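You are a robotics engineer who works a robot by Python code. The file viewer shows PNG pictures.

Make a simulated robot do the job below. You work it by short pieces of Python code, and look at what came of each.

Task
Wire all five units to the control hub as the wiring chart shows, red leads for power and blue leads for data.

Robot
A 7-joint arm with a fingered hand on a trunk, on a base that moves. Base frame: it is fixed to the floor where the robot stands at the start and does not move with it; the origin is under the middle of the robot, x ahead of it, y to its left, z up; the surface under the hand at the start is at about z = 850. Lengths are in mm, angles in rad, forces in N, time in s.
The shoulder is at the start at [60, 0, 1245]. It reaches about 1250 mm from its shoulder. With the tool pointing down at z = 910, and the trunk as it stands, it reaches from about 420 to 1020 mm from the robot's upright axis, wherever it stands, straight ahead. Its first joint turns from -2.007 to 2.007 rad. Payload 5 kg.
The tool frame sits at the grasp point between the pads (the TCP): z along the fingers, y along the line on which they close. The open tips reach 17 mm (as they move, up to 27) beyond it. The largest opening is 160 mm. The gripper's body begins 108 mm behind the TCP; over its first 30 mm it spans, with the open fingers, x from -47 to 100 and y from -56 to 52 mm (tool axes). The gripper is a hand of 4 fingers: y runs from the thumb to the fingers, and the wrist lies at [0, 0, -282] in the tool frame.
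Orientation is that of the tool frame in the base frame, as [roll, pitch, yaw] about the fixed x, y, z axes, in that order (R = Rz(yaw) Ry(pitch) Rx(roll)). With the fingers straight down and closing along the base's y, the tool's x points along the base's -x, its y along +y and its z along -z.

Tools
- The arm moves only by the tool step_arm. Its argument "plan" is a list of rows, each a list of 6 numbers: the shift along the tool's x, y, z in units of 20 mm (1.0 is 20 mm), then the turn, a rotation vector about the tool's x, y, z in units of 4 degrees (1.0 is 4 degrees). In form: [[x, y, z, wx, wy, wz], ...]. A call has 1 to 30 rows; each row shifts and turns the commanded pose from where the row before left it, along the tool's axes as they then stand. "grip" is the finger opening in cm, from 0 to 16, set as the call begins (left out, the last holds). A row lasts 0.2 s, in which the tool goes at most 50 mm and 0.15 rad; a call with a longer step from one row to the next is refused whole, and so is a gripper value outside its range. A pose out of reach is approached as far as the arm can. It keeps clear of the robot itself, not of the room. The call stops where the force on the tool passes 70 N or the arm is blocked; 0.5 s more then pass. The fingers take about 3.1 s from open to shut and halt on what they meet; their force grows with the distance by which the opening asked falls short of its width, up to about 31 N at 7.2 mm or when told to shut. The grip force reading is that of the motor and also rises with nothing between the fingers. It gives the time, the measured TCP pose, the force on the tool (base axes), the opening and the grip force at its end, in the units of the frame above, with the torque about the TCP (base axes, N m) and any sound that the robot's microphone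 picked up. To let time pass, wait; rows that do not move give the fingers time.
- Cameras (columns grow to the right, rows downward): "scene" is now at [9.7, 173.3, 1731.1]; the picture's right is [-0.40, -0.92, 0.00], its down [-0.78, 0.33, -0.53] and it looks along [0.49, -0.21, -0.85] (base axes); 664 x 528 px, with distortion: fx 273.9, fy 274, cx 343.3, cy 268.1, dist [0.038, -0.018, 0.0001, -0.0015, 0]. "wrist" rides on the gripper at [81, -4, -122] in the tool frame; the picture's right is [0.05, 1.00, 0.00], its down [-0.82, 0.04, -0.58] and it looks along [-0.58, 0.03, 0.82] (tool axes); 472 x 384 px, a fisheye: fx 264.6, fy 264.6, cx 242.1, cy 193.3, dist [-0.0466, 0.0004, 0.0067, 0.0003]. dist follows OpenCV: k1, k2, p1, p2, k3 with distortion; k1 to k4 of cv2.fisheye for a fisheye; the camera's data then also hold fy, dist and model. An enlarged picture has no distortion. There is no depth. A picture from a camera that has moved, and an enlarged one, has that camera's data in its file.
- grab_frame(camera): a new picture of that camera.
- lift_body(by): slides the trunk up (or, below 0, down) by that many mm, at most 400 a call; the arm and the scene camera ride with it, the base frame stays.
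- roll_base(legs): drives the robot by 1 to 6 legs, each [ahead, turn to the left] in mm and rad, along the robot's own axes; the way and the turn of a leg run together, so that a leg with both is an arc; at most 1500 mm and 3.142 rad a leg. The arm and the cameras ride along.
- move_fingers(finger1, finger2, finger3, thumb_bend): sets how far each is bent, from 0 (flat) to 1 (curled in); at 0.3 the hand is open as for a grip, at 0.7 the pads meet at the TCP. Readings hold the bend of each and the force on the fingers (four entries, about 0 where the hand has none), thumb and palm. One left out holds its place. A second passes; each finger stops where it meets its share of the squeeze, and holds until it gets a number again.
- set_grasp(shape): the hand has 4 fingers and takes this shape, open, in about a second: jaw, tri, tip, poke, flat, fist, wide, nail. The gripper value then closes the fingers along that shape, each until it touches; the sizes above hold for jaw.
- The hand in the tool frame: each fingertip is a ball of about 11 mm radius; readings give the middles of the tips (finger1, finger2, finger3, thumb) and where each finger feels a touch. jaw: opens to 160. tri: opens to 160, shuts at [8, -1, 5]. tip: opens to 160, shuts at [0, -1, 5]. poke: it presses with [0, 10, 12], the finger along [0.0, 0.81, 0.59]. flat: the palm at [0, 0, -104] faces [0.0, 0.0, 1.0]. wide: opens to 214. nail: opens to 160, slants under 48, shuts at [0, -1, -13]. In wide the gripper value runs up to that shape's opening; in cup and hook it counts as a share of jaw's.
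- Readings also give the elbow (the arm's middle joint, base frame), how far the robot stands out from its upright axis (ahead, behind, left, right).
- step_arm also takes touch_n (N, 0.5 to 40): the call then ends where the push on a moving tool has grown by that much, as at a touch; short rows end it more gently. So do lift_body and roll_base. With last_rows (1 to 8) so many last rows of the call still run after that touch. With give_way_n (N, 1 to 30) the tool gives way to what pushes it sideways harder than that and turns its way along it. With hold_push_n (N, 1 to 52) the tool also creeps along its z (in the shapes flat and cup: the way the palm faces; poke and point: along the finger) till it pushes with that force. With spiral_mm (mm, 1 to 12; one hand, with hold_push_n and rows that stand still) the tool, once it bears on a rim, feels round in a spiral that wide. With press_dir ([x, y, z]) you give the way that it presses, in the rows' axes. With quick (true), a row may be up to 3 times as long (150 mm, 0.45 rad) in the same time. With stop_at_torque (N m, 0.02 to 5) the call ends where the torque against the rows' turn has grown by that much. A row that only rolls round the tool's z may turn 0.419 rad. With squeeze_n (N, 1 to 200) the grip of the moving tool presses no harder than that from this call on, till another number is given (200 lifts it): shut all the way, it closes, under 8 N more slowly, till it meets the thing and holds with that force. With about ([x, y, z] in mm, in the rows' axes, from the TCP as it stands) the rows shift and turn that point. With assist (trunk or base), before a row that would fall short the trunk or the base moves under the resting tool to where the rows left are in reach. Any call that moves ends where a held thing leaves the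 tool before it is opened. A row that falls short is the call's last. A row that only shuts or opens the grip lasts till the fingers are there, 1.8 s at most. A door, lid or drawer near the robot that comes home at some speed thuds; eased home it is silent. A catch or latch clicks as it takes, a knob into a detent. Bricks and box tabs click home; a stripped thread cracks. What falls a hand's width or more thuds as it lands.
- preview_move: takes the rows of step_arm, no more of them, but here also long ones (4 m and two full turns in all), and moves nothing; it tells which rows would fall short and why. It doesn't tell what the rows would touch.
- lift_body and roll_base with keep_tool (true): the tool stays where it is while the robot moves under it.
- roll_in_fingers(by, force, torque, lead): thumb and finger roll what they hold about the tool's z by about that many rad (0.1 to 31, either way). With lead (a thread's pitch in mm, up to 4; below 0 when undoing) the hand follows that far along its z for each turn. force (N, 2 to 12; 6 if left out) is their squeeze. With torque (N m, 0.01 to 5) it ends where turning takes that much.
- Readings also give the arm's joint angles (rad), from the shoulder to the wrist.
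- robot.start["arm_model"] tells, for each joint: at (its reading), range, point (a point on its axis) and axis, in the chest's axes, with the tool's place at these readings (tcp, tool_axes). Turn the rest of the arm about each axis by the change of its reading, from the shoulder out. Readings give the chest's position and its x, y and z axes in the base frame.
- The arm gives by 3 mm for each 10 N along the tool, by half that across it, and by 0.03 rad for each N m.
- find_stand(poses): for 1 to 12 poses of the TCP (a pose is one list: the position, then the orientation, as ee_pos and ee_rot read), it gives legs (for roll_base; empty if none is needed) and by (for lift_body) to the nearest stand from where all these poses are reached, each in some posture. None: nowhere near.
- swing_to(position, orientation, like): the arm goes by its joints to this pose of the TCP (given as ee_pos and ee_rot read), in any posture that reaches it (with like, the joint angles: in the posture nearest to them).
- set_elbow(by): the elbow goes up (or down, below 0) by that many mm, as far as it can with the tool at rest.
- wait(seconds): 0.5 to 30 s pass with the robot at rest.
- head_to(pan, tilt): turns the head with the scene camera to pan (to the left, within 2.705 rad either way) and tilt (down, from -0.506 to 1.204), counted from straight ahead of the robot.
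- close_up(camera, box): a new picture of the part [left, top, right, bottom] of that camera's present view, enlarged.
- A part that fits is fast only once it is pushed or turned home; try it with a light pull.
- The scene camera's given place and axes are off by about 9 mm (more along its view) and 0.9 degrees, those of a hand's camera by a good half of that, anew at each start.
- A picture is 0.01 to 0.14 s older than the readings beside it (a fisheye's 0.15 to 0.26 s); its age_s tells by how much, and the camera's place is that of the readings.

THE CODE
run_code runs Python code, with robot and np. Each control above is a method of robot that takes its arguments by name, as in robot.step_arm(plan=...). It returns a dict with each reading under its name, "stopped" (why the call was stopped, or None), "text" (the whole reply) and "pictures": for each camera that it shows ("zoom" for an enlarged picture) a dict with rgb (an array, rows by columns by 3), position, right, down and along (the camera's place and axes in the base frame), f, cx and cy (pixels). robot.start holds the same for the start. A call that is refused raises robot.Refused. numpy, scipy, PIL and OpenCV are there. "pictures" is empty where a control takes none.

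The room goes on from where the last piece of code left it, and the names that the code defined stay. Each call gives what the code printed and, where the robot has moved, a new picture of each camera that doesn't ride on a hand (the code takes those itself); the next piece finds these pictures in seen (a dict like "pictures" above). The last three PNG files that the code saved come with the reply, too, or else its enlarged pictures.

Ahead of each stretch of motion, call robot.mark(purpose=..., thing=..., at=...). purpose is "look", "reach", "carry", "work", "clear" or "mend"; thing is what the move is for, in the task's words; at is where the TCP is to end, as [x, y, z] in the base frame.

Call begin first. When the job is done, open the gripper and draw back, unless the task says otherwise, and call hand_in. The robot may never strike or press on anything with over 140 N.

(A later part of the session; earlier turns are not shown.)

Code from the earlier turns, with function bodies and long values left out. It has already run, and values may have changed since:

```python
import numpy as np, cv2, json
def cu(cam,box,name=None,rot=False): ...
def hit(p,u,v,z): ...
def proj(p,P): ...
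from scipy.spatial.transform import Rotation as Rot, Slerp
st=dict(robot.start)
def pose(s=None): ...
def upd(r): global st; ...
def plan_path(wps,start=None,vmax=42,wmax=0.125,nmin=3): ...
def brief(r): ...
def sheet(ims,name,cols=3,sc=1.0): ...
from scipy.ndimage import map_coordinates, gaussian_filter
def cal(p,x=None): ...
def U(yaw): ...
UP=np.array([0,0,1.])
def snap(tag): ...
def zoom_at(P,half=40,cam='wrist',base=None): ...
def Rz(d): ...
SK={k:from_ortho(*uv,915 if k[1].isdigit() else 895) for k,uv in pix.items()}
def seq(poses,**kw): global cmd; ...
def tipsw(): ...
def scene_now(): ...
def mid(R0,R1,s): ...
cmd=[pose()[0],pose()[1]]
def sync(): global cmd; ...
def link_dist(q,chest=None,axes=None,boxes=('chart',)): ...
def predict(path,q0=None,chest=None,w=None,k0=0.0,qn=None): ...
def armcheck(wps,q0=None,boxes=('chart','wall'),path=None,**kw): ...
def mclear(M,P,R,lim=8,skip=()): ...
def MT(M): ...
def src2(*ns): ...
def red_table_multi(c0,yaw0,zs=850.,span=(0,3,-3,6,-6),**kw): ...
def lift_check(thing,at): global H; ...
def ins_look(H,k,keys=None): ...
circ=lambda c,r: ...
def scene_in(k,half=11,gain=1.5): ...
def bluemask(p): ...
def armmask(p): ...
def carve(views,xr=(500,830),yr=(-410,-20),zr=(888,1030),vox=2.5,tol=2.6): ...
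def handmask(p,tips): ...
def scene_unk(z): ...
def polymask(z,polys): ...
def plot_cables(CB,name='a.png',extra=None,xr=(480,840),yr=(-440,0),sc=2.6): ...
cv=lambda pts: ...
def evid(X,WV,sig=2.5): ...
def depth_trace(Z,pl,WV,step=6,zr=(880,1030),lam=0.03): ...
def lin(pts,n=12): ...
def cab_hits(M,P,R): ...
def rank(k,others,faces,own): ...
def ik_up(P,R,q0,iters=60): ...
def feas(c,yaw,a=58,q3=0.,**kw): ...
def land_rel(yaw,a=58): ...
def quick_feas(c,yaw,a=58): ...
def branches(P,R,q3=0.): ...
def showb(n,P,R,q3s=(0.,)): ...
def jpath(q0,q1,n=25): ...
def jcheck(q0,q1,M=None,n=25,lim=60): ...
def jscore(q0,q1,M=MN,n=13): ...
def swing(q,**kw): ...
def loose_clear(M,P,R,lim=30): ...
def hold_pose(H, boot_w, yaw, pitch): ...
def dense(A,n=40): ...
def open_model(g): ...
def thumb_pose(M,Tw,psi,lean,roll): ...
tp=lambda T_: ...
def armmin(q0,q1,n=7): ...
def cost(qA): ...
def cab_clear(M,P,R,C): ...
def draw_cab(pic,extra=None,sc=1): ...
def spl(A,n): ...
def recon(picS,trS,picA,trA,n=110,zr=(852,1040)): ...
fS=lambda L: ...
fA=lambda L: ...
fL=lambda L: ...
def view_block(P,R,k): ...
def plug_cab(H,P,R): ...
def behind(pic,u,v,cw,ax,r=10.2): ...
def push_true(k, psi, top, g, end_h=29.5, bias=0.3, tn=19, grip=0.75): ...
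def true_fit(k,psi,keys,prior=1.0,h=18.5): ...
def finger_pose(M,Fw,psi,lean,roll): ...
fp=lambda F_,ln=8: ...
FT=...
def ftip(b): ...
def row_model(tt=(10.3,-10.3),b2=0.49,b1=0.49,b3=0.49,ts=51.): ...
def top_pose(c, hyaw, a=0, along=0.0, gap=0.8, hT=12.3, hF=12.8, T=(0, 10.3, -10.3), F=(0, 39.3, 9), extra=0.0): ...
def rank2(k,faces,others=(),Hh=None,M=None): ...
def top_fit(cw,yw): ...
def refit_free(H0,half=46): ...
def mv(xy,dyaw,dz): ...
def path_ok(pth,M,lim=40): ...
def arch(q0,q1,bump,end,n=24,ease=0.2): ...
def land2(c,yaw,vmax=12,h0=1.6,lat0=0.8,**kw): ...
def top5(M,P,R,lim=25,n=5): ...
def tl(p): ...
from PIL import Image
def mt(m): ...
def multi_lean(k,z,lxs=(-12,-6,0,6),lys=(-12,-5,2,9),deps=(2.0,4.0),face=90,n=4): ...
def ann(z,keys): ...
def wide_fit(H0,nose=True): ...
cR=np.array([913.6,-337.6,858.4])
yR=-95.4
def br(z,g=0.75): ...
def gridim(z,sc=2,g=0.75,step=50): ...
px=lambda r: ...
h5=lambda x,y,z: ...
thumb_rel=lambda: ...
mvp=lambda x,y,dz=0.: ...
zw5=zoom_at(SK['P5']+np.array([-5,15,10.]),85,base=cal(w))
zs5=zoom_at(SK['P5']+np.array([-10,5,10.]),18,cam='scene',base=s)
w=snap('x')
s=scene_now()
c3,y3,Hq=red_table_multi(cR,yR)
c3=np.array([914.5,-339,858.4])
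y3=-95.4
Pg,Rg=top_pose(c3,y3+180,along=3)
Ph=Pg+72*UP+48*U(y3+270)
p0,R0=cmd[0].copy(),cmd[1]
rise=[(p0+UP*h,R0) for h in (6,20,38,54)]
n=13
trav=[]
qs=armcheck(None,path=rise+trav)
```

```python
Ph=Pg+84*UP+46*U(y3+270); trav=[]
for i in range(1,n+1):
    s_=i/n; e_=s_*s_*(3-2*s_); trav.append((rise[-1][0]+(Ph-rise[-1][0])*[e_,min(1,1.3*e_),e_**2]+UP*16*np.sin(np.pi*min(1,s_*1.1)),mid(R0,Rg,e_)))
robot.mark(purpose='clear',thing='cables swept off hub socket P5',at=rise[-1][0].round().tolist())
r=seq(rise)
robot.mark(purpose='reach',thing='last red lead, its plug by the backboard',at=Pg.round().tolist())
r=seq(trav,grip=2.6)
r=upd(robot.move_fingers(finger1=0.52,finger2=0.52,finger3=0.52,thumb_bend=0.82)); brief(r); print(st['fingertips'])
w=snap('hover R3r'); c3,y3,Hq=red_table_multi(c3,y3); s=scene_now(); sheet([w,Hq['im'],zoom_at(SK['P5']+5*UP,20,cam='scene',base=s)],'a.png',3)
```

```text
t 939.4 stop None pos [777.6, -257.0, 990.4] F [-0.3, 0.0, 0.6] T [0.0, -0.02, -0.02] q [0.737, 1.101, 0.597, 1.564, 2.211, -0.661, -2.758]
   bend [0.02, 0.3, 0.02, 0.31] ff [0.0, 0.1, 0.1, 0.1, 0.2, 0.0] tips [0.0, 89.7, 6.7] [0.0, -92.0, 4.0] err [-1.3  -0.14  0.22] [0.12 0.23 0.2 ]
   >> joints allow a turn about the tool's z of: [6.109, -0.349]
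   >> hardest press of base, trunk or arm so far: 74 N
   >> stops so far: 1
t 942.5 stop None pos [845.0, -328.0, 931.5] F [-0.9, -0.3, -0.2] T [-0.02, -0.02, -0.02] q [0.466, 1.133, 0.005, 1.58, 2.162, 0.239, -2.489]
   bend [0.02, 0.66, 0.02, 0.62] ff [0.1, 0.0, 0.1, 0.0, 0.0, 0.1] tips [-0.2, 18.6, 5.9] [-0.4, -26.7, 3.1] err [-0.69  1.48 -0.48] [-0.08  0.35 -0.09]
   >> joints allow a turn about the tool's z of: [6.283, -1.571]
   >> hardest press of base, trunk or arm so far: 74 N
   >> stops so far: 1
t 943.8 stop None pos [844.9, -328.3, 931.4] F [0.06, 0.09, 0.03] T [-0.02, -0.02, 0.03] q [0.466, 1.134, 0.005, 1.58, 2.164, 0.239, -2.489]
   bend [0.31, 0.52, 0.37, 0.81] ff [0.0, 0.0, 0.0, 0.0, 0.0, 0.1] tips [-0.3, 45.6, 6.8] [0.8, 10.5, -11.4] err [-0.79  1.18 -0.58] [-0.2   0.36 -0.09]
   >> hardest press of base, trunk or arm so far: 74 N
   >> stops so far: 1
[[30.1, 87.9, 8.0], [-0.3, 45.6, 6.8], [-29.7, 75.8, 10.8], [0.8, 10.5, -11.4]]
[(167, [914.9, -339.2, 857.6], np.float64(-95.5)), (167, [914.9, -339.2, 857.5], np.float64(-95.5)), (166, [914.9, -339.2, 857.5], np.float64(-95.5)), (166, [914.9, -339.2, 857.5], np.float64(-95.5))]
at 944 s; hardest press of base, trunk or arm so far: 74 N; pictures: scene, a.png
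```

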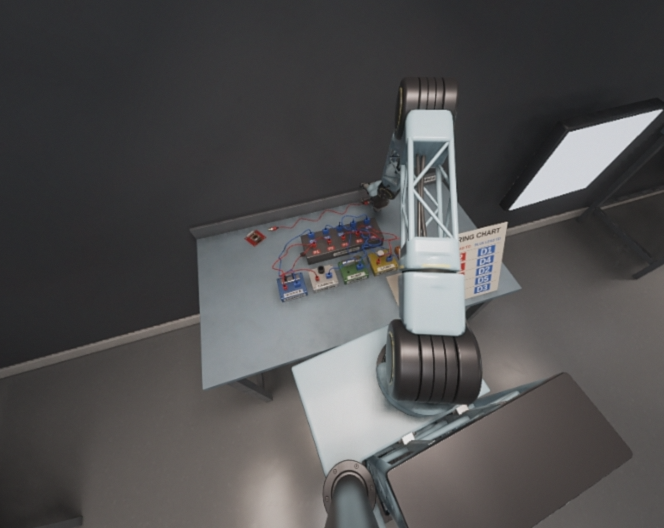

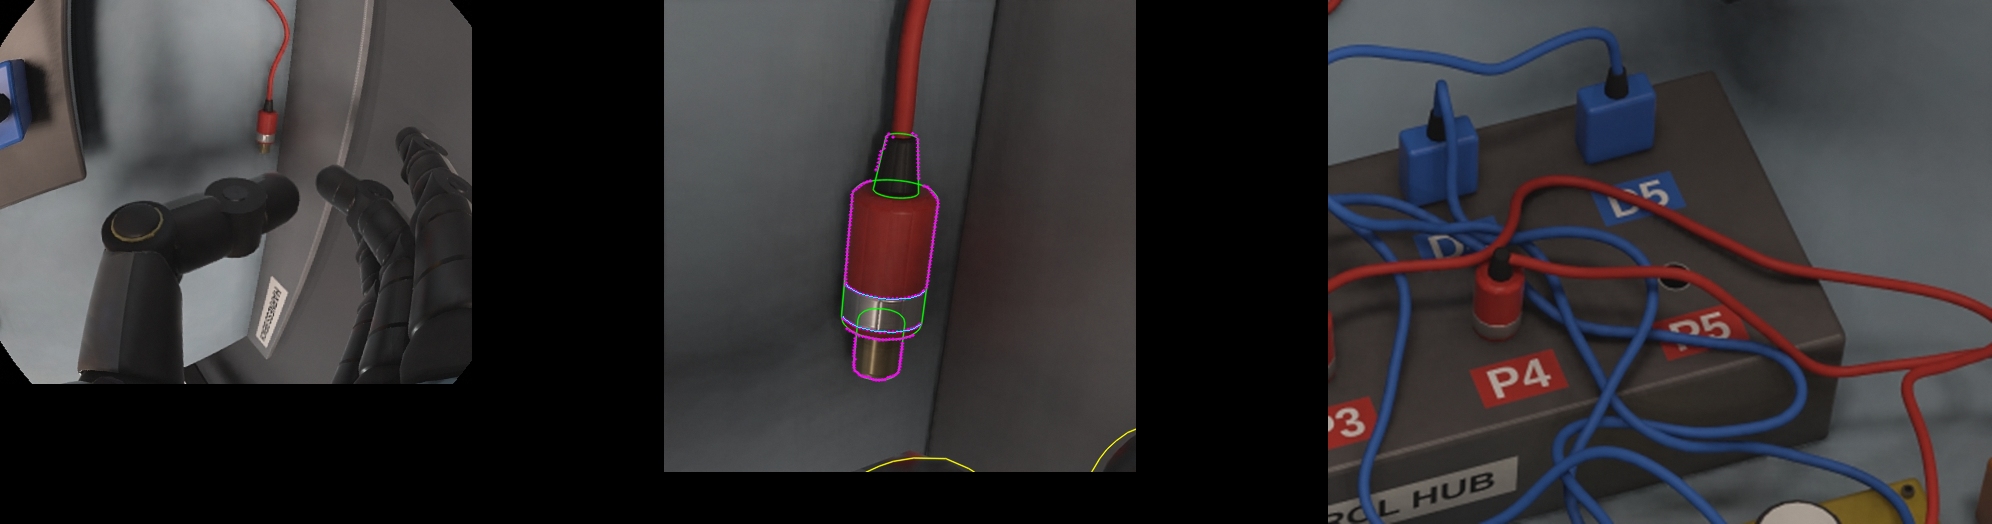

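```python
z=Hq['z']; q=cal(z)
for uv in ((322,100),(266,450),(332,10)):
    p=hit(q,*uv,849.2); print(p.round(1),'lat from plug %.1f'%((p-c3)@U(y3+90)),'model x %.1f'%(984+0.1086*p[1]))
Pg,Rg=top_pose(c3,y3+180,along=3); P,R=pose(); off=P-cmd[0]
Rc=Rot.from_rotvec(0.7*Rot.from_matrix(cmd[1]@R.T).as_rotvec()).as_matrix()@Rg
P1=Pg-off+42*UP+22*U(y3+270)
r=seq(plan_path([(P1,Rc)],vmax=10,nmin=4)); print(st['fingertips'])
w=snap('hover R3r'); c3,y3,Hq=red_table_multi(c3,y3); sheet([w,Hq['im']],'a.png',2)
```

```text
[ 945.5 -316.5  849.2] lat from plug 28.4 model x 949.6
[ 936.5 -399.2  849.2] lat from plug 27.3 model x 940.6
[ 946.2 -299.5  849.2] lat from plug 27.4 model x 951.5
t 945.7 stop None pos [870.8, -331.8, 890.2] F [0.6, 0.4, 0.1] T [-0.02, 0.0, 0.02] q [0.476, 1.234, 0.035, 1.461, 2.145, 0.218, -2.48]
   bend [0.48, 0.52, 0.52, 0.81] ff [0.0, 0.1, 0.1, 0.1, 0.0, 0.0] tips [-0.3, 45.6, 6.8] [0.8, 10.5, -11.4] err [ 0.06  1.26 -0.36] [ 0.14  0.11 -0.17]
   >> joints allow a turn about the tool's z of: [6.283, -1.571]
   >> hardest press of base, trunk or arm so far: 74 N
   >> stops so far: 1
[[29.7, 52.6, 9.2], [-0.3, 45.6, 6.8], [-29.9, 47.6, 6.3], [0.8, 10.5, -11.4]]
[(121, [916.1, -339.6, 858.1], np.float64(-96.7)), (120, [916.1, -339.6, 858.1], np.float64(-96.8)), (120, [916.1, -339.6, 858.1], np.float64(-96.8)), (120, [916.1, -339.6, 858.1], np.float64(-96.8))]
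at 946 s; hardest press of base, trunk or arm so far: 74 N; pictures: scene, a.png
```

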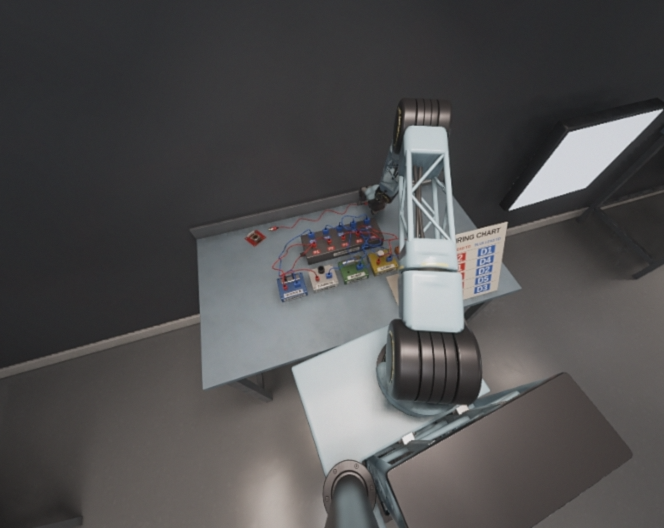

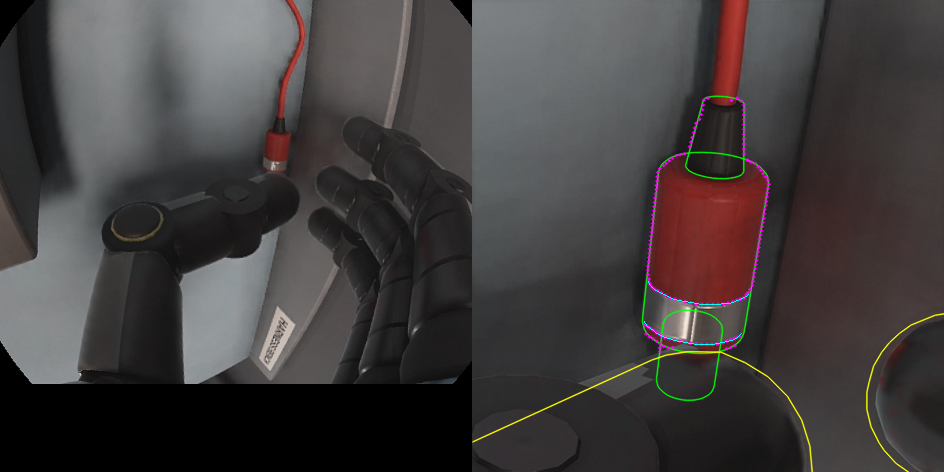

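```python
z=Hq['z']; q=cal(z); im=np.asarray(z['rgb']).astype(float)
for v_ in (20,100,200,300,350):
    row_=im[v_-3:v_+4].mean(0); ch=gaussian_filter(row_[:,0]-row_[:,2],1.0); lo,hi=int(353-v_*0.162-25),int(353-v_*0.162+25); k_=lo+np.argmax(np.gradient(ch)[lo:hi])
    p=hit(q,k_,v_,849.7); print(v_,k_,p.round(1),'lat %.1f'%((p-c3)@U(-95.5+90)),'model x %.1f'%(984+0.1086*p[1]))
# top edge of the backboard
zt=cu('wrist',[350,20,450,120]); sheet([br(z),br(zt)],'a.png',2)
Mr=row_model(b2=0.52,b1=0.52,b3=0.52); Pg,Rg=top_pose(c3,84.3,along=3); pts=Mr['pt']@Rg.T+Pg; 
for k_ in (0,1,2):
    m_=Mr['ks']==k_; lat=(pts[m_]-c3)@U(-6.2)+Mr['rad'][m_]; zz=pts[m_][:,2]-850; print(k_,[(int(a),round(b,1)) for a,b in zip(zz,lat) if a<85][::2])
```

```text
20 355 [ 948.  -311.1  849.7] lat 29.0 model x 950.2
100 340 [ 946.7 -324.2  849.7] lat 29.0 model x 948.8
200 319 [ 944.3 -341.8  849.7] lat 28.3 model x 946.9
300 300 [ 942.2 -361.5  849.7] lat 28.1 model x 944.7
350 290 [ 940.9 -372.1  849.7] lat 27.8 model x 943.6
0 [(84, np.float64(-0.4)), (78, np.float64(10.1)), (64, np.float64(18.0)), (50, np.float64(25.8)), (43, np.float64(29.7)), (32, np.float64(29.5)), (22, np.float64(29.3)), (5, np.float64(26.3))]
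1 [(84, np.float64(-0.1)), (78, np.float64(10.4)), (64, np.float64(18.2)), (50, np.float64(26.1)), (43, np.float64(30.0)), (32, np.float64(29.8)), (22, np.float64(29.5)), (5, np.float64(26.5))]
2 [(84, np.float64(0.2)), (78, np.float64(10.7)), (64, np.float64(18.5)), (50, np.float64(26.3)), (43, np.float64(30.2)), (32, np.float64(30.0)), (22, np.float64(29.8)), (5, np.float64(26.8))]
at 946 s; hardest press of base, trunk or arm so far: 74 N; pictures: a.png
```

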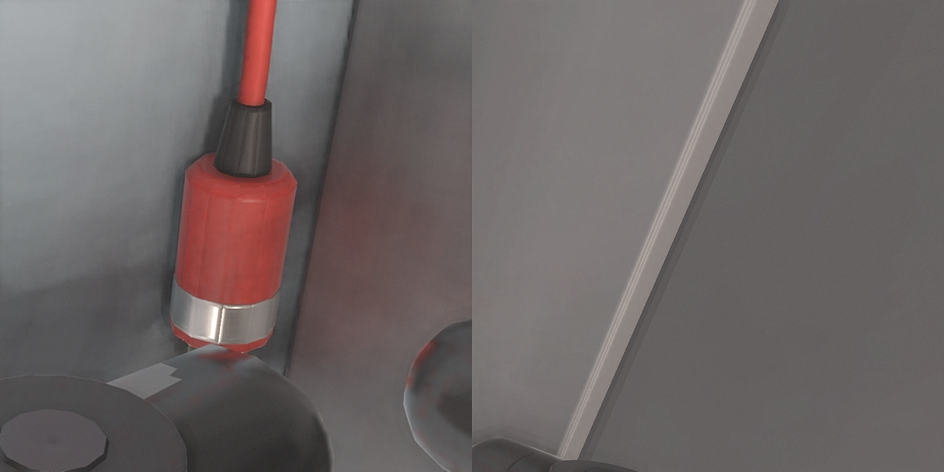

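```python
y3=-95.6; c3=np.array([915.8,-339.5,858.4])
Pg,Rg=top_pose(c3,y3+180,along=3); ut=U(y3+270); Pg=Pg+2.2*ut
P,R=pose(); off=P-cmd[0]; Rc=Rot.from_rotvec(0.7*Rot.from_matrix(cmd[1]@R.T).as_rotvec()).as_matrix()@Rg
pth=plan_path([(Pg-off+22*UP+2.0*ut,Rc),(Pg-off+13*UP+0.5*ut,Rc)],vmax=9,nmin=3)
r=seq(pth,touch_n=5)
w=snap('pre'); c4,y4,Hq=red_table_multi(c3,y3,span=(0,2,-2)); sheet([w,Hq['im']],'a.png',2)
for i in range(4): d=tipsw()[i]-c4; print(i,'along %.1f lat(to wall) %.1f z %.1f'%(d@U(y3+180),-d@ut,tipsw()[i][2]-850))
```

```text
t 947.8 stop stopped in row 6: the force on the tool changed by as much as was asked; the commanded pose now lies on the row's line, as far along as the tool got pos [885.7, -335.2, 866.5] F [-4.7, 0.7, -1.5] T [0.01, -0.12, -0.04] q [0.475, 1.293, 0.045, 1.379, 2.108, 0.19, -2.447]
   bend [0.52, 0.52, 0.52, 0.81] ff [0.1, 1.3, 3.0, 0.0, 0.0, 0.0] tips [-0.6, 46.8, 5.7] [0.8, 10.5, -11.4] err [0. 0. 0.] [-0.08  0.03 -0.12]
   >> touch: [-, [0.2, 71.6, -9.7], [-30.3, 71.5, -8.9], -]
   >> joints allow a turn about the tool's z of: [6.283, -1.571]
   >> hardest press of base, trunk or arm so far: 74 N
   >> stops so far: 1
   >> stopped in row 6: the force on the tool changed by as much as was asked; the commanded pose now lies on the row's line, as far along as the tool got
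[(72, [913.1, -339.0, 858.6], np.float64(-95.7)), (72, [913.1, -339.0, 858.6], np.float64(-95.7)), (72, [913.2, -339.1, 858.5], np.float64(-93.5)), (54, [913.3, -337.7, 858.5], np.float64(-96.1))]
0 along 31.2 lat(to wall) 14.3 z 37.7
1 along 0.6 lat(to wall) 14.2 z 38.3
2 along -28.7 lat(to wall) 15.2 z 38.4
3 along 2.0 lat(to wall) -25.4 z 31.8
at 948 s; hardest press of base, trunk or arm so far: 74 N; pictures: scene, a.png
```

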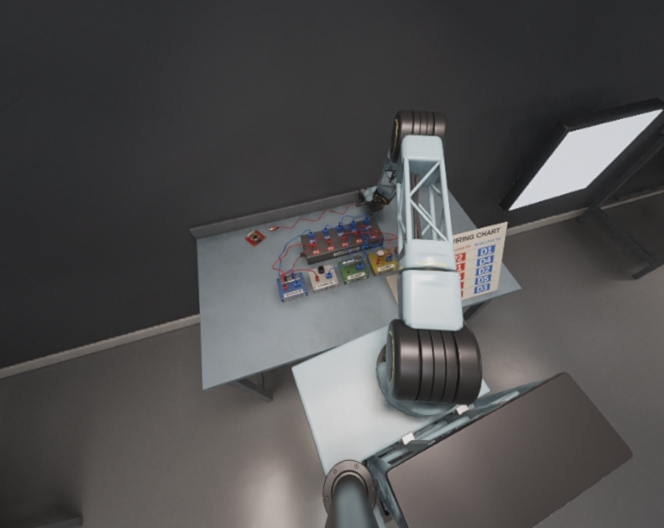

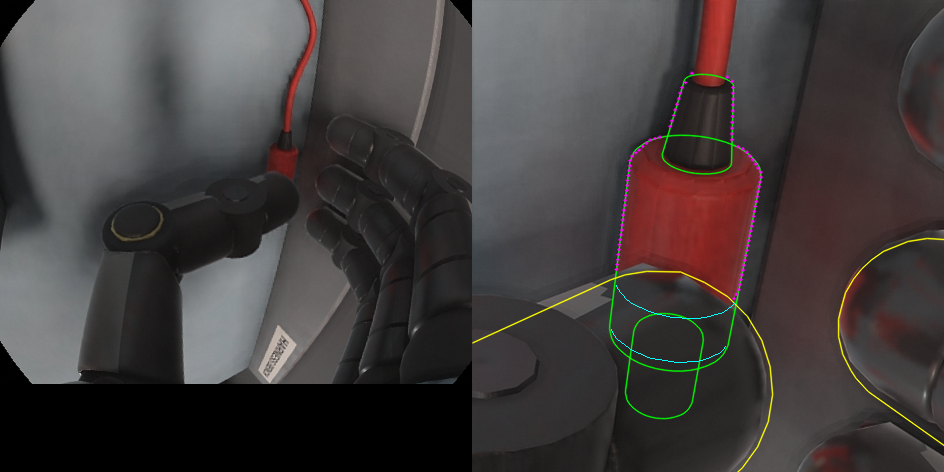

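```python
P,R=pose()
for i in (1,2): p=P+R@np.array(st['touch'][i]); print('touch',p.round(1),'lat %.1f'%(-(p-c4)@ut),'x-model %.1f'%(p[0]-(984+0.1086*p[1])))
z=Hq['z']; q=cal(z); im=np.asarray(z['rgb']).astype(float)
for v_ in (20,100,200,280):
    row_=im[v_-3:v_+4].mean(0); ch=gaussian_filter(row_[:,0]-row_[:,2],1.0); lo,hi=int(350-v_*0.19-22),int(350-v_*0.19+22); k_=lo+np.argmax(np.gradient(ch)[lo:hi])
    p=hit(q,k_,v_,850.2); print(v_,k_,p.round(1),'lat %.1f'%(-(p-c4)@ut),'x-model %.1f'%(p[0]-(984+0.1086*p[1])))
zt=cu('wrist',[380,10,470,100]); zt2=cu('wrist',[280,250,380,350]); qt=cal(zt); imt=br(zt).copy()
for dx,col in ((-2.5,(0,255,0)),(-6,(255,255,0))):
    L=np.array([[984+0.1086*y+dx,y,920] for y in np.linspace(-330,-200,30)]); cv2.polylines(imt,[np.round(proj(qt,L)).astype(np.int32)],False,col,1)
sheet([imt,br(zt2),br(cu('wrist',[300,100,420,220]))],'a.png',3); print(FT)
```

```text
touch [ 939.  -340.1  915.1] lat 25.9 x-model -8.1
touch [ 936.4 -370.5  914.4] lat 26.2 x-model -7.4
20 342 [ 944.4 -316.6  850.2] lat 29.0 x-model -5.2
100 327 [ 943.7 -328.5  850.2] lat 29.4 x-model -4.7
200 308 [ 942.5 -344.9  850.2] lat 29.9 x-model -4.0
280 290 [ 940.9 -359.3  850.2] lat 29.6 x-model -4.1
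[[  0.   125.1  -15.  ]
 [  0.21 102.5    1.9 ]
 [  0.3   91.     6.  ]
 [  0.47  58.5    6.5 ]
 [  0.48  54.5    5.7 ]
 [  0.51  48.5    7.5 ]
 [  0.55  39.3    9.  ]
 [  0.58  33.5    9.  ]
 [  0.64  23.     6.3 ]
 [  0.7   11.     6.  ]]
at 948 s; hardest press of base, trunk or arm so far: 74 N; pictures: a.png
```

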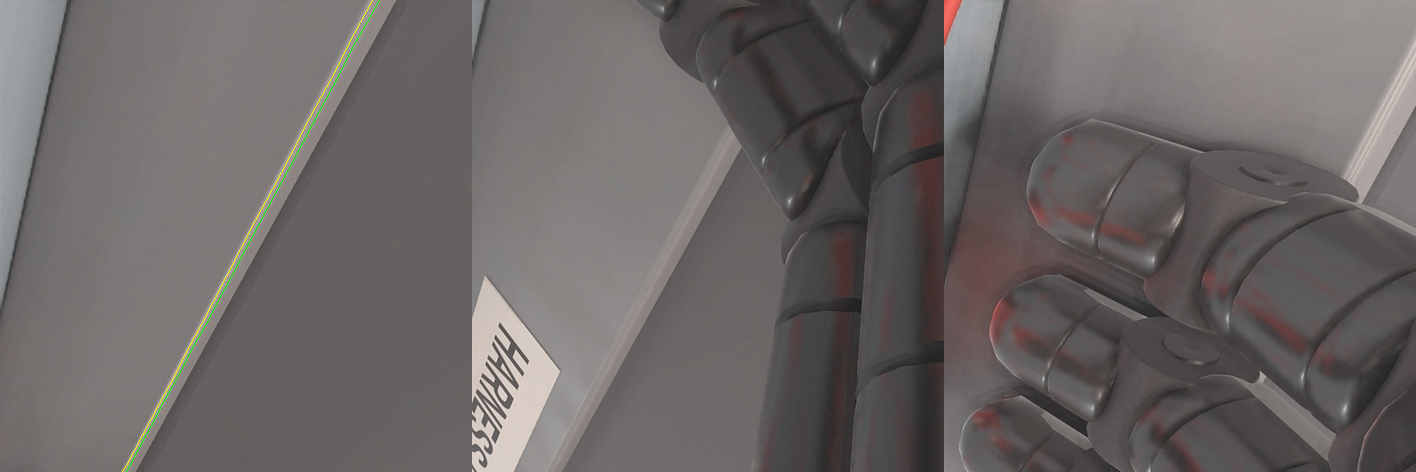

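```python
P,R=pose(); Mr=row_model(b2=0.52,b1=0.52,b3=0.52); t=np.array(st['fingertips']); F1=t[0].copy(); ua=U(y3+180)
print(F1,'wall offset now',[( -(P+R@t[i]-c4)@ut).round(1) for i in range(3)])
def pitched(a,along,lat,z,dyaw=0):
    Rn=Rz(dyaw)@Rot.from_rotvec(np.radians(a)*ut).as_matrix()@R
    return np.r_[c4[:2],850+z]+along*ua-lat*ut-Rn@F1,Rn
for a in (20,30,-30):
    Pn,Rn=pitched(a,22.5,13.2,12.3); print(a,'tips z',((Pn+t@Rn.T)[:,2]-850).round(1),mclear(MT(Mr),Pn,Rn,lim=30),cab_hits(Mr,Pn,Rn))
    Pn,Rn=pitched(a,22.5,-4,12.3); print('    pushed',mclear(MT(Mr),Pn,Rn,lim=30),cab_hits(Mr,Pn,Rn))
```

```text
[30.  46.6  6.2] wall offset now [np.float64(14.3), np.float64(14.2), np.float64(15.2)]
20 tips z [12.3 23.3 33.4 16.8] {'thumb/hub': 16.5, 'palm/hub': 1.3, 'cam/hub': 23.8, 'f1/backboard': 9.5, 'f2/backboard': 9.3, 'f3/backboard': 9.0, 'f1/table': -2.4, 'f2/table': 8.0, 'f3/table': 18.3, 'thumb/table': 2.6, 'palm/plugD5': 2.9, 'palm/bootD5': 9.6, 'wrist/bootD5': 25.8} {}
    pushed {'thumb/hub': 3.5, 'palm/hub': -10.6, 'cam/hub': 7.4, 'f1/backboard': 26.7, 'f2/backboard': 26.5, 'f3/backboard': 26.2, 'f1/table': -2.4, 'f2/table': 8.0, 'f3/table': 18.3, 'thumb/table': 2.6, 'cam/plugD4': 25.9, 'palm/plugD5': -11.3, 'wrist/plugD5': 24.6, 'cam/plugD5': 25.6, 'palm/bootD5': -1.9, 'wrist/bootD5': 18.5, 'cam/bootD5': 29.5} {'palm': 2}
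30 tips z [12.3 28.1 42.8 21.8] {'thumb/hub': 13.4, 'palm/hub': -0.4, 'cam/hub': 22.6, 'f1/backboard': 9.6, 'f2/backboard': 9.3, 'f3/backboard': 9.1, 'f1/table': -2.3, 'f2/table': 12.8, 'f3/table': 27.9, 'thumb/table': 7.7, 'palm/plugD5': 1.5, 'wrist/plugD5': 23.9, 'palm/bootD5': 5.0, 'wrist/bootD5': 15.9} {'wrist': 1}
    pushed {'thumb/hub': -2.6, 'palm/hub': -14.7, 'cam/hub': 5.4, 'f1/backboard': 26.8, 'f2/backboard': 26.5, 'f3/backboard': 26.2, 'f1/table': -2.3, 'f2/table': 12.8, 'f3/table': 27.9, 'thumb/table': 7.7, 'cam/plugD4': 23.6, 'palm/plugD5': -15.7, 'wrist/plugD5': 17.2, 'cam/plugD5': 27.3, 'palm/bootD5': -11.0, 'wrist/bootD5': 6.9} {'palm': -4, 'wrist': -6}
-30 tips z [ 12.3  -2.5 -17.1  -7.4] {'palm/hub': 18.7, 'f1/backboard': 9.3, 'f2/backboard': 9.1, 'f3/backboard': 8.8, 'f1/table': -2.3, 'f2/table': -14.3, 'f3/table': -24.9, 'thumb/table': -22.3, 'palm/table': 16.6} {}
    pushed {'thumb/hub': 29.0, 'palm/hub': 13.3, 'f1/backboard': 26.5, 'f2/backboard': 26.3, 'f3/backboard': 26.0, 'f1/table': -2.3, 'f2/table': -17.2, 'f3/table': -29.2, 'thumb/table': -22.3, 'palm/table': 16.6} {}
at 948 s; hardest press of base, trunk or arm so far: 74 N; pictures: none, as the robot has not moved
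```

```python
F3=t[2].copy()
def pitched(a,along,lat,z,dyaw=0):
    Rn=Rz(dyaw)@Rot.from_rotvec(np.radians(a)*ut).as_matrix()@R
    return np.r_[c4[:2],850+z]+along*ua-lat*ut-Rn@F3,Rn
for a in (-18,-25,-32):
    Pn,Rn=pitched(a,22.5,13.6,13.3); print(a,'tips z',((Pn+t@Rn.T)[:,2]-850).round(1),'lat',(-(Pn+t@Rn.T-c4)@ut).round(1),mclear(MT(Mr),Pn,Rn,lim=22),cab_hits(Mr,Pn,Rn))
    Pn,Rn=pitched(a,22.5,-1,13.3); print('    pushed',mclear(MT(Mr),Pn,Rn,lim=22),cab_hits(Mr,Pn,Rn)); print('    ',predict(plan_path([(Pn,Rn)]))[-1].round(2))
w=snap('x'); q=cal(w); 
for uv in ((287,130),(290,100),(297,72),(308,50),(314,30),(309,10)):
    p=hit(q,*uv,853); print(uv,'along %.0f lat %.0f'%((p-c4)@ua,-(p-c4)@ut))
```

```text
-18 tips z [31.2 22.3 13.3 16.6] lat [ 12.7  12.6  13.6 -27. ] {'thumb/hub': 12.0, 'palm/hub': 6.9, 'f1/backboard': 10.5, 'f2/backboard': 10.2, 'f3/backboard': 9.9, 'f1/table': 16.5, 'f2/table': 7.3, 'f3/table': -1.8, 'thumb/table': 1.9, 'palm/plugD5': 9.3, 'palm/bootD5': 8.8} {}
    pushed {'thumb/hub': -2.6, 'palm/hub': -0.5, 'f1/table': 16.5, 'f2/table': 7.3, 'f3/table': -1.8, 'thumb/table': 1.9, 'thumb/plugD5': 19.6, 'palm/plugD5': 0.6, 'palm/bootD5': -1.6} {'palm': -2}
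     [ 1.    1.58  0.86  1.37  1.76 -0.21 -2.66]
-25 tips z [38.  25.6 13.3 20.3] lat [ 12.7  12.6  13.6 -27. ] {'thumb/hub': 12.0, 'palm/hub': 7.4, 'f1/backboard': 10.4, 'f2/backboard': 10.1, 'f3/backboard': 9.8, 'f2/table': 10.7, 'f3/table': -1.9, 'thumb/table': 5.5, 'palm/plugD5': 15.2, 'palm/bootD5': 16.8} {}
    pushed {'thumb/hub': -2.5, 'palm/hub': 0.1, 'f2/table': 10.7, 'f3/table': -1.9, 'thumb/table': 5.5, 'palm/plugD5': 2.5, 'palm/bootD5': 9.0} {}
     [ 1.1   1.71  1.05  1.33  1.92 -0.34 -2.95]
-32 tips z [44.5 28.8 13.3 24. ] lat [ 12.7  12.6  13.6 -27. ] {'thumb/hub': 12.1, 'palm/hub': 8.4, 'f1/backboard': 10.3, 'f2/backboard': 10.1, 'f3/backboard': 9.8, 'f2/table': 14.1, 'f3/table': -1.7, 'thumb/table': 9.1, 'palm/plugD5': 20.1} {}
    pushed {'thumb/hub': -2.4, 'palm/hub': 1.4, 'f2/table': 14.1, 'f3/table': -1.7, 'thumb/table': 9.1, 'palm/plugD5': 8.1, 'palm/bootD5': 15.8} {}
     [ 1.16  1.82  1.19  1.28  2.03 -0.45 -3.13]
(287, 130) along 22 lat 7
(290, 100) along 41 lat 7
(297, 72) along 58 lat 10
(308, 50) along 71 lat 17
(314, 30) along 84 lat 20
(309, 10) along 96 lat 14
at 948 s; hardest press of base, trunk or arm so far: 74 N; pictures: none, as the robot has not moved
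```

```python
Rb=R.copy(); cb=c4.copy()
def pitched(a,along,lat,z,ro=0,c=None):
    c=cb if c is None else c
    Rn=Rot.from_rotvec(np.radians(ro)*ua).as_matrix()@Rot.from_rotvec(np.radians(a)*ut).as_matrix()@Rb
    return np.r_[c[:2],850+z]+along*ua-lat*ut-Rn@F3,Rn
for ro in (10,-10):
    Pn,Rn=pitched(-16,22.5,-3,13.3,ro); print(ro,'tips z',((Pn+t@Rn.T)[:,2]-850).round(1),mclear(MT(Mr),Pn,Rn,lim=22))
dRc=cmd[1]@Rb.T
wps=[pitched(-5,-14,11.0,36),pitched(-16,22.5,11.5,25)]; wps=[(p_,dRc@R_) for p_,R_ in wps]
pth=plan_path(wps,vmax=12,wmax=0.06); qs=path_ok(pth,Mr,lim=12)
robot.mark(purpose='reach',thing='last red lead, the boot of its plug, to nudge it off the backboard',at=pitched(-16,22.5,13,13.3)[0].round().tolist())
r=seq(pth+[pth[-1]])
w=snap('boot'); c5,y5,Hq=red_table_multi(c4,y3,span=(0,2,-2)); sheet([w,Hq['im']],'a.png',2)
for i in range(4): d=tipsw()[i]-c5; print(i,'along %.1f lat(to wall) %.1f z %.1f'%(d@ua,-d@ut,tipsw()[i][2]-850))
```

```text
10 tips z [29.1 21.4 13.3 22.5] {'thumb/hub': 12.4, 'palm/hub': 21.1, 'f1/backboard': 20.3, 'f2/backboard': 21.4, 'f1/table': 13.3, 'f2/table': 5.3, 'f3/table': -2.8, 'thumb/table': 7.9, 'palm/plugD5': 20.6, 'palm/bootD5': 18.5}
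-10 tips z [28.8 21.  13.3  8.4] {'thumb/hub': -10.8, 'palm/hub': -27.1, 'f1/table': 15.8, 'f2/table': 7.7, 'f3/table': -0.3, 'thumb/table': -17.3, 'cam/plugD4': 10.5, 'thumb/plugD5': 21.8, 'palm/plugD5': -19.4, 'wrist/plugD5': 15.4, 'cam/plugD5': 12.1, 'cam/bootD4': 14.3, 'palm/bootD5': -6.7, 'wrist/bootD5': 18.1, 'cam/bootD5': 13.7}
arm axis distances {} end q [ 0.95  1.53  0.81  1.36  1.78 -0.19 -2.63] elbow [ 374. -389. 1383.]
  max dq 0.20 max step 10 mm 0.05 rad {'f1/backboard': (9.7, '1/7'), 'f2/backboard': (9.3, '1/7'), 'f3/backboard': (8.9, '1/7'), 'f3/table': (9.9, '7/7'), 'palm/bootD5': (10.6, '7/7'), 'thumb/hub': (12.0, '7/7')}
t 949.1 stop stopped in row 5: the held thing left the tool; the commanded pose is now the measured one pos [889.0, -308.5, 864.9] F [0.4, 1.3, -0.5] T [-0.19, 0.06, -0.14] q [0.623, 1.319, 0.271, 1.375, 1.888, 0.106, -2.36]
   bend [0.52, 0.52, 0.52, 0.81] ff [0.1, 0.0, 0.0, 0.0, 0.0, 0.0] tips [0.3, 46.6, 6.6] [0.8, 10.5, -11.4] err [0. 0. 0.] [-10.27   1.39   0.24]
   >> joints allow a turn about the tool's z of: [6.283, -1.745]
   >> hardest press of base, trunk or arm so far: 74 N
   >> stops so far: 1
   >> stopped in row 5: the held thing left the tool; the commanded pose is now the measured one
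[(8, [916.6, -347.2, 861.1], np.float64(-112.4)), (0, [921.5, -342.1, 858.4], np.float64(-111.7)), (-9, [907.7, -343.8, 858.3], np.float64(-76.1)), (-34, [915.5, -339.8, 855.7], np.float64(-103.8))]
0 along 64.0 lat(to wall) 10.3 z 38.1
1 along 34.3 lat(to wall) 11.1 z 35.5
2 along 3.7 lat(to wall) 10.6 z 32.7
3 along 35.1 lat(to wall) -28.9 z 30.2
at 949 s; hardest press of base, trunk or arm so far: 74 N; pictures: scene, a.png
```

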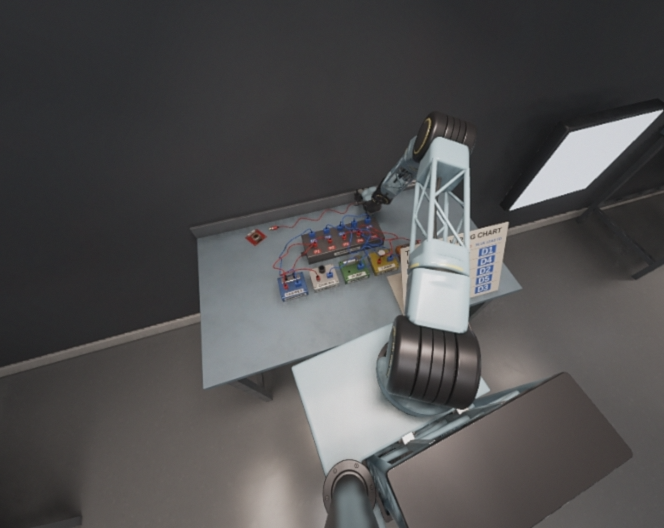

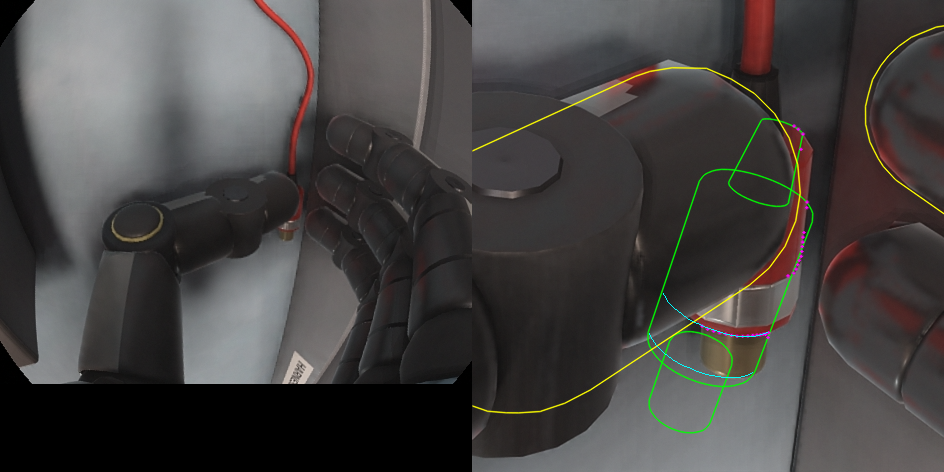

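```python
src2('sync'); sync(); print(cmd[0])
cb=np.array([914.0,-339.2,858.4])
pth=plan_path([pitched(-16,22.5,11.5,25)],vmax=9,wmax=0.045); qs=path_ok(pth,Mr,lim=12)
r=seq(pth+[pth[-1]])
w=snap('boot'); c5,y5,Hq=red_table_multi(cb,y3,span=(0,2,-2)); sheet([w,Hq['im']],'a.png',2)
for i in range(4): d=tipsw()[i]-c5; print(i,'along %.1f lat(to wall) %.1f z %.1f'%(d@ua,-d@ut,tipsw()[i][2]-850))
```

```text
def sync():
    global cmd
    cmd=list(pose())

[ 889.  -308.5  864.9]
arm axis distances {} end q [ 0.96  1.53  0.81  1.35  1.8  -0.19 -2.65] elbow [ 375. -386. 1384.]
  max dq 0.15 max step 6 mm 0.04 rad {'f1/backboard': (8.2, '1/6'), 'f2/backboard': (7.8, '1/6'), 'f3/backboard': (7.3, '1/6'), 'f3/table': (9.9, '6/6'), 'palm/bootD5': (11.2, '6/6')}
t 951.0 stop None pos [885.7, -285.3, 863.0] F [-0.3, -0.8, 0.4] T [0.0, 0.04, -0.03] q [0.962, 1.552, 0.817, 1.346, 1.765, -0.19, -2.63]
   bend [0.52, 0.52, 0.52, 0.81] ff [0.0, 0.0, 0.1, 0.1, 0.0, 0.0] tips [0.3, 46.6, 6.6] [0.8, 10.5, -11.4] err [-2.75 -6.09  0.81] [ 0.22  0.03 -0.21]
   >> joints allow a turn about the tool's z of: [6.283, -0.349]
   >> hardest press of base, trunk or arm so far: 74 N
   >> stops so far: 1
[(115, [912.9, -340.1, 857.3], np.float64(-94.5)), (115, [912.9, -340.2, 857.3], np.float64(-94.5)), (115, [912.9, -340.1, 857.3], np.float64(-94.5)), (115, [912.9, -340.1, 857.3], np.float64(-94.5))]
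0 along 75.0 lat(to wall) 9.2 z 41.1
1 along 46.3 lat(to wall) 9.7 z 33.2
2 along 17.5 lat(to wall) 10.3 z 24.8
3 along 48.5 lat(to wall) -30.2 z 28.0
at 951 s; hardest press of base, trunk or arm so far: 74 N; pictures: scene, a.png
```

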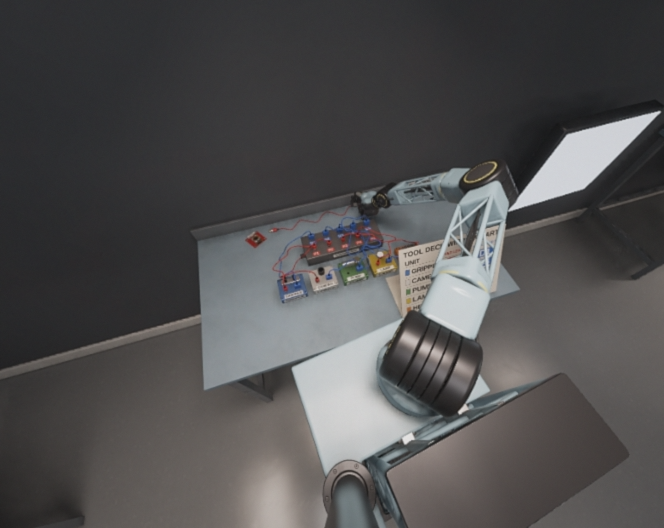

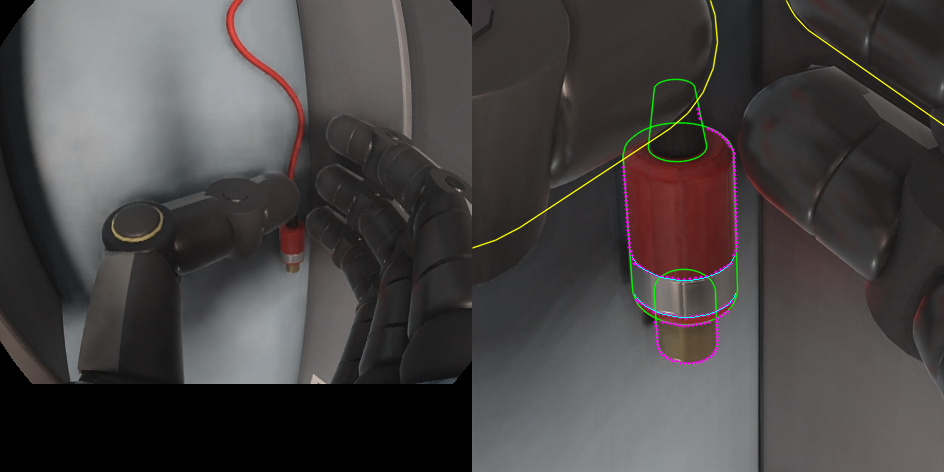

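```python
print(link_dist(np.array(st['joint angles']),boxes=('chart','wall')))
print(robot.preview_move(plan=[[0,0,0,0,0,0]])['text'][:300])
d=tipsw()[2]-c5; e=(22.8-d@ua)*ua+(-(13.3)-(d@ut))*ut; print(e)
p0,Rc=cmd
r=seq([(p0+e*0.5-UP*1,Rc),(p0+e*0.7-UP*2.5,Rc),(p0+e*0.7-UP*3,Rc)])
w=snap('boot'); c5,y5,Hq=red_table_multi(c5,y3,span=(0,2,-2)); sheet([w,Hq['im']],'a.png',2)
for i in range(4): d=tipsw()[i]-c5; print(i,'along %.1f lat(to wall) %.1f z %.1f'%(d@ua,-d@ut,tipsw()[i][2]-850))
```

```text
{'upper/chart': 299, 'elbow/chart': 230, 'fore/chart': 176, 'wdrum/chart': 272, 'upper/wall': 625, 'elbow/wall': 560, 'fore/wall': 248, 'wdrum/wall': 227}
every row is in reach
fingertips at the last pose, as now bent (base frame): [[930.0, -265.0, 891.0], [928.0, -294.0, 883.0], [925.0, -323.0, 875.0], [888.0, -288.0, 877.0]]
[3.48 5.02 0.  ]
t 952.0 stop None pos [889.0, -279.5, 860.7] F [-0.3, -0.2, -0.9] T [-0.01, 0.03, 0.03] q [0.951, 1.555, 0.812, 1.34, 1.759, -0.183, -2.618]
   bend [0.52, 0.52, 0.52, 0.81] ff [0.0, 0.0, 0.0, 0.0, 0.0, 0.1] tips [0.3, 46.6, 6.6] [0.8, 10.5, -11.4] err [-1.89 -3.81  1.51] [ 0.21 -0.08 -0.25]
   >> joints allow a turn about the tool's z of: [6.283, -0.349]
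   >> hardest press of base, trunk or arm so far: 74 N
   >> stops so far: 1
[(126, [914.6, -338.4, 858.1], np.float64(-94.6)), (126, [914.6, -338.4, 858.1], np.float64(-94.6)), (126, [914.6, -338.4, 858.1], np.float64(-94.6)), (126, [914.6, -338.4, 858.1], np.float64(-94.6))]
0 along 79.1 lat(to wall) 10.4 z 38.9
1 along 50.4 lat(to wall) 10.9 z 31.0
2 along 21.6 lat(to wall) 11.4 z 22.6
3 along 52.6 lat(to wall) -29.1 z 25.7
at 952 s; hardest press of base, trunk or arm so far: 74 N; pictures: scene, a.png
```

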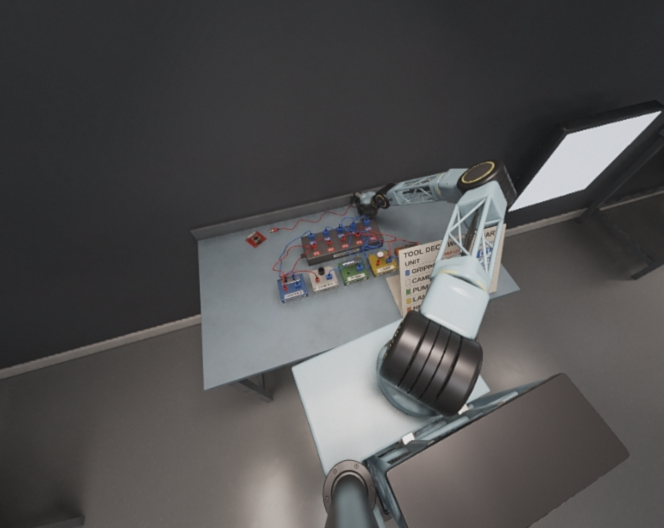

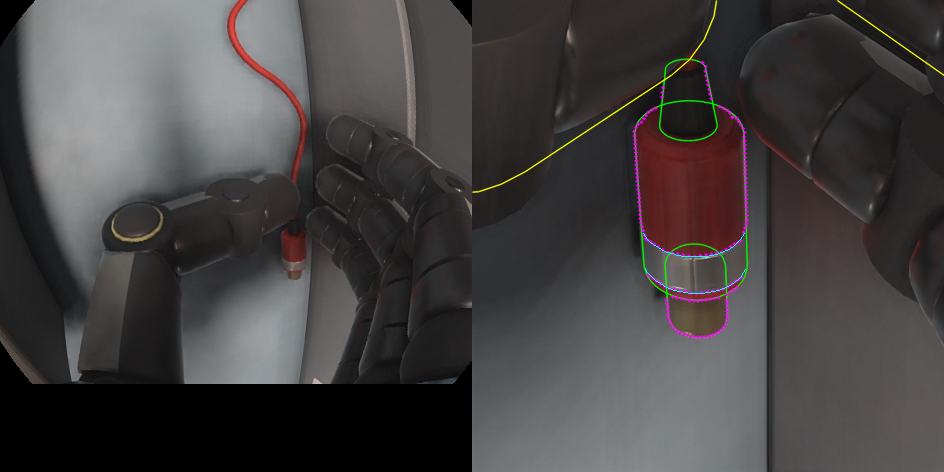

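```python
p0,Rc=cmd; e=1.3*ua-2.0*ut
r=seq([(p0+e*0.7-UP*1.0,Rc),(p0+e-UP*3,Rc),(p0+e-UP*5.2,Rc),(p0+e-UP*7.2,Rc),(p0+e-UP*9.0,Rc)],touch_n=4)
w=snap('boot'); c6,y6,Hq=red_table_multi(c5,y5,span=(0,2,-2)); sheet([w,Hq['im']],'a.png',2)
for i in range(4): d=tipsw()[i]-c6; print(i,'along %.1f lat(to wall) %.1f z %.1f'%(d@ua,-d@ut,tipsw()[i][2]-850))
```

```text
t 953.5 stop None pos [890.7, -279.6, 850.7] F [-0.5, 0.0, 2.6] T [0.0, 0.14, -0.04] q [0.948, 1.576, 0.819, 1.319, 1.759, -0.19, -2.63]
   bend [0.52, 0.52, 0.52, 0.81] ff [0.0, 0.0, 0.2, 0.0, 2.5, 0.0] tips [0.3, 46.6, 6.6] [0.8, 10.5, -11.4] err [-2.3  -5.    0.51] [ 0.29  0.14 -0.3 ]
   >> touch: [-, -, -, [-4.0, -51.7, -36.3]]
   >> joints allow a turn about the tool's z of: [6.283, -0.349]
   >> hardest press of base, trunk or arm so far: 74 N
   >> stops so far: 1
[(119, [913.9, -338.8, 857.7], np.float64(-94.7)), (119, [913.9, -338.8, 857.7], np.float64(-94.8)), (118, [913.9, -338.8, 857.6], np.float64(-94.8)), (118, [914.0, -338.8, 857.6], np.float64(-94.8))]
0 along 79.6 lat(to wall) 12.8 z 28.8
1 along 50.9 lat(to wall) 13.3 z 20.8
2 along 22.1 lat(to wall) 13.8 z 12.4
3 along 53.1 lat(to wall) -26.7 z 15.7
at 954 s; hardest press of base, trunk or arm so far: 74 N; pictures: scene, a.png
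```

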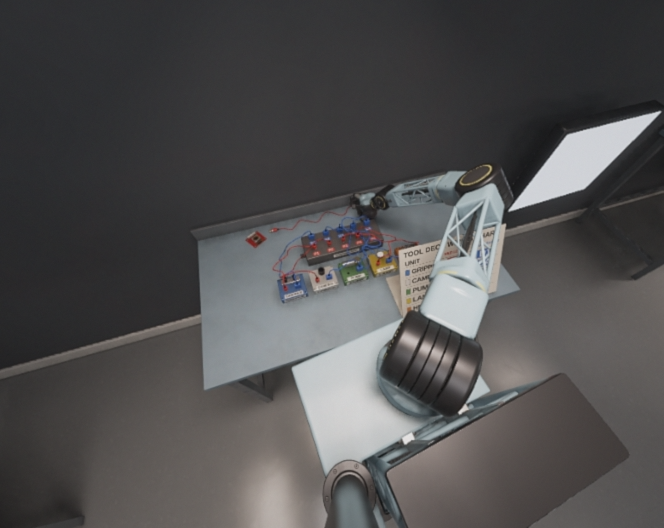

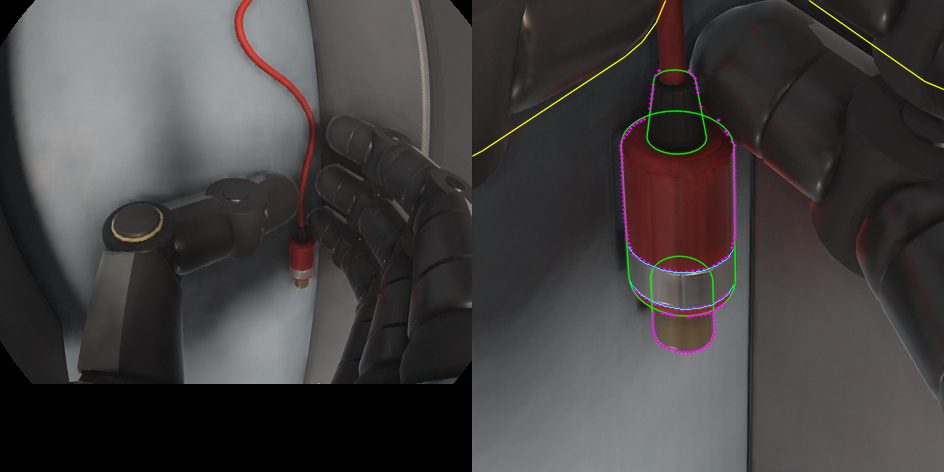

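```python
p0,Rc=cmd; piv=p0+Rc@F3; pth=[]
for lat_,ro_,dz in ((1.0,1.5,0.3),(3.5,3.2,0.4),(6.5,5,0.6),(9.5,6.8,0.8),(12.5,8.4,0.9),(15.5,10,1.0),(17,10.5,1.0)):
    Rn=Rot.from_rotvec(np.radians(ro_)*ua).as_matrix()@Rc; pth.append((piv+lat_*ut+dz*UP-Rn@F3,Rn))
qs=path_ok(pth,Mr,lim=14)
robot.mark(purpose='work',thing='last red lead, nudge its plug off the backboard',at=pth[-1][0].round().tolist())
r=seq(pth,touch_n=6)
w=snap('boot'); c6,y6,Hq=red_table_multi(c5+8*ut,y5+12,span=(0,3,-3,6,-6)); sheet([w,Hq['im']],'a.png',2)
for i in range(4): d=tipsw()[i]-c6; print(i,'along %.1f lat(to wall) %.1f z %.1f'%(d@ua,-d@ut,tipsw()[i][2]-850))
```

```text
arm axis distances {} end q [ 0.95  1.58  0.92  1.29  1.9  -0.46 -2.76] elbow [ 378. -387. 1372.]
  max dq 0.05 max step 4 mm 0.03 rad {'palm/hub': (9.1, '1/7'), 'f1/backboard': (7.6, '1/7'), 'f2/backboard': (7.5, '1/7'), 'f3/backboard': (7.4, '1/7'), 'f2/table': (5.9, '7/7'), 'f3/table': (-2.1, '2/7'), 'thumb/table': (3.1, '1/7'), 'palm/bootD5': (10.9, '1/7'), 'f1/table': (14.0, '7/7')}
t 955.4 stop None pos [872.9, -276.2, 862.2] F [0.5, 0.4, 0.7] T [-0.04, 0.02, 0.02] q [0.963, 1.585, 0.922, 1.293, 1.894, -0.459, -2.761]
   bend [0.52, 0.52, 0.52, 0.73] ff [0.0, 0.0, 0.1, 0.0, 1.2, 0.0] tips [0.3, 46.6, 6.6] [-0.1, -3.3, -4.7] err [-1.58 -3.42  2.99] [ 0.28 -0.23 -0.3 ]
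   >> touch: [-, -, -, [-7.4, -1.1, 9.0]]
   >> joints allow a turn about the tool's z of: [6.283, -0.175]
   >> hardest press of base, trunk or arm so far: 74 N
   >> stops so far: 1
[(125, [900.7, -338.8, 858.1], np.float64(-92.8)), (125, [900.7, -338.8, 858.1], np.float64(-92.8)), (125, [900.7, -338.7, 858.1], np.float64(-92.8)), (61, [901.4, -330.4, 857.7], np.float64(-96.0))]
0 along 82.5 lat(to wall) 12.2 z 32.5
1 along 53.8 lat(to wall) 11.2 z 24.6
2 along 25.0 lat(to wall) 10.3 z 16.1
3 along 58.9 lat(to wall) -38.8 z 15.0
at 955 s; hardest press of base, trunk or arm so far: 74 N; pictures: scene, a.png
```

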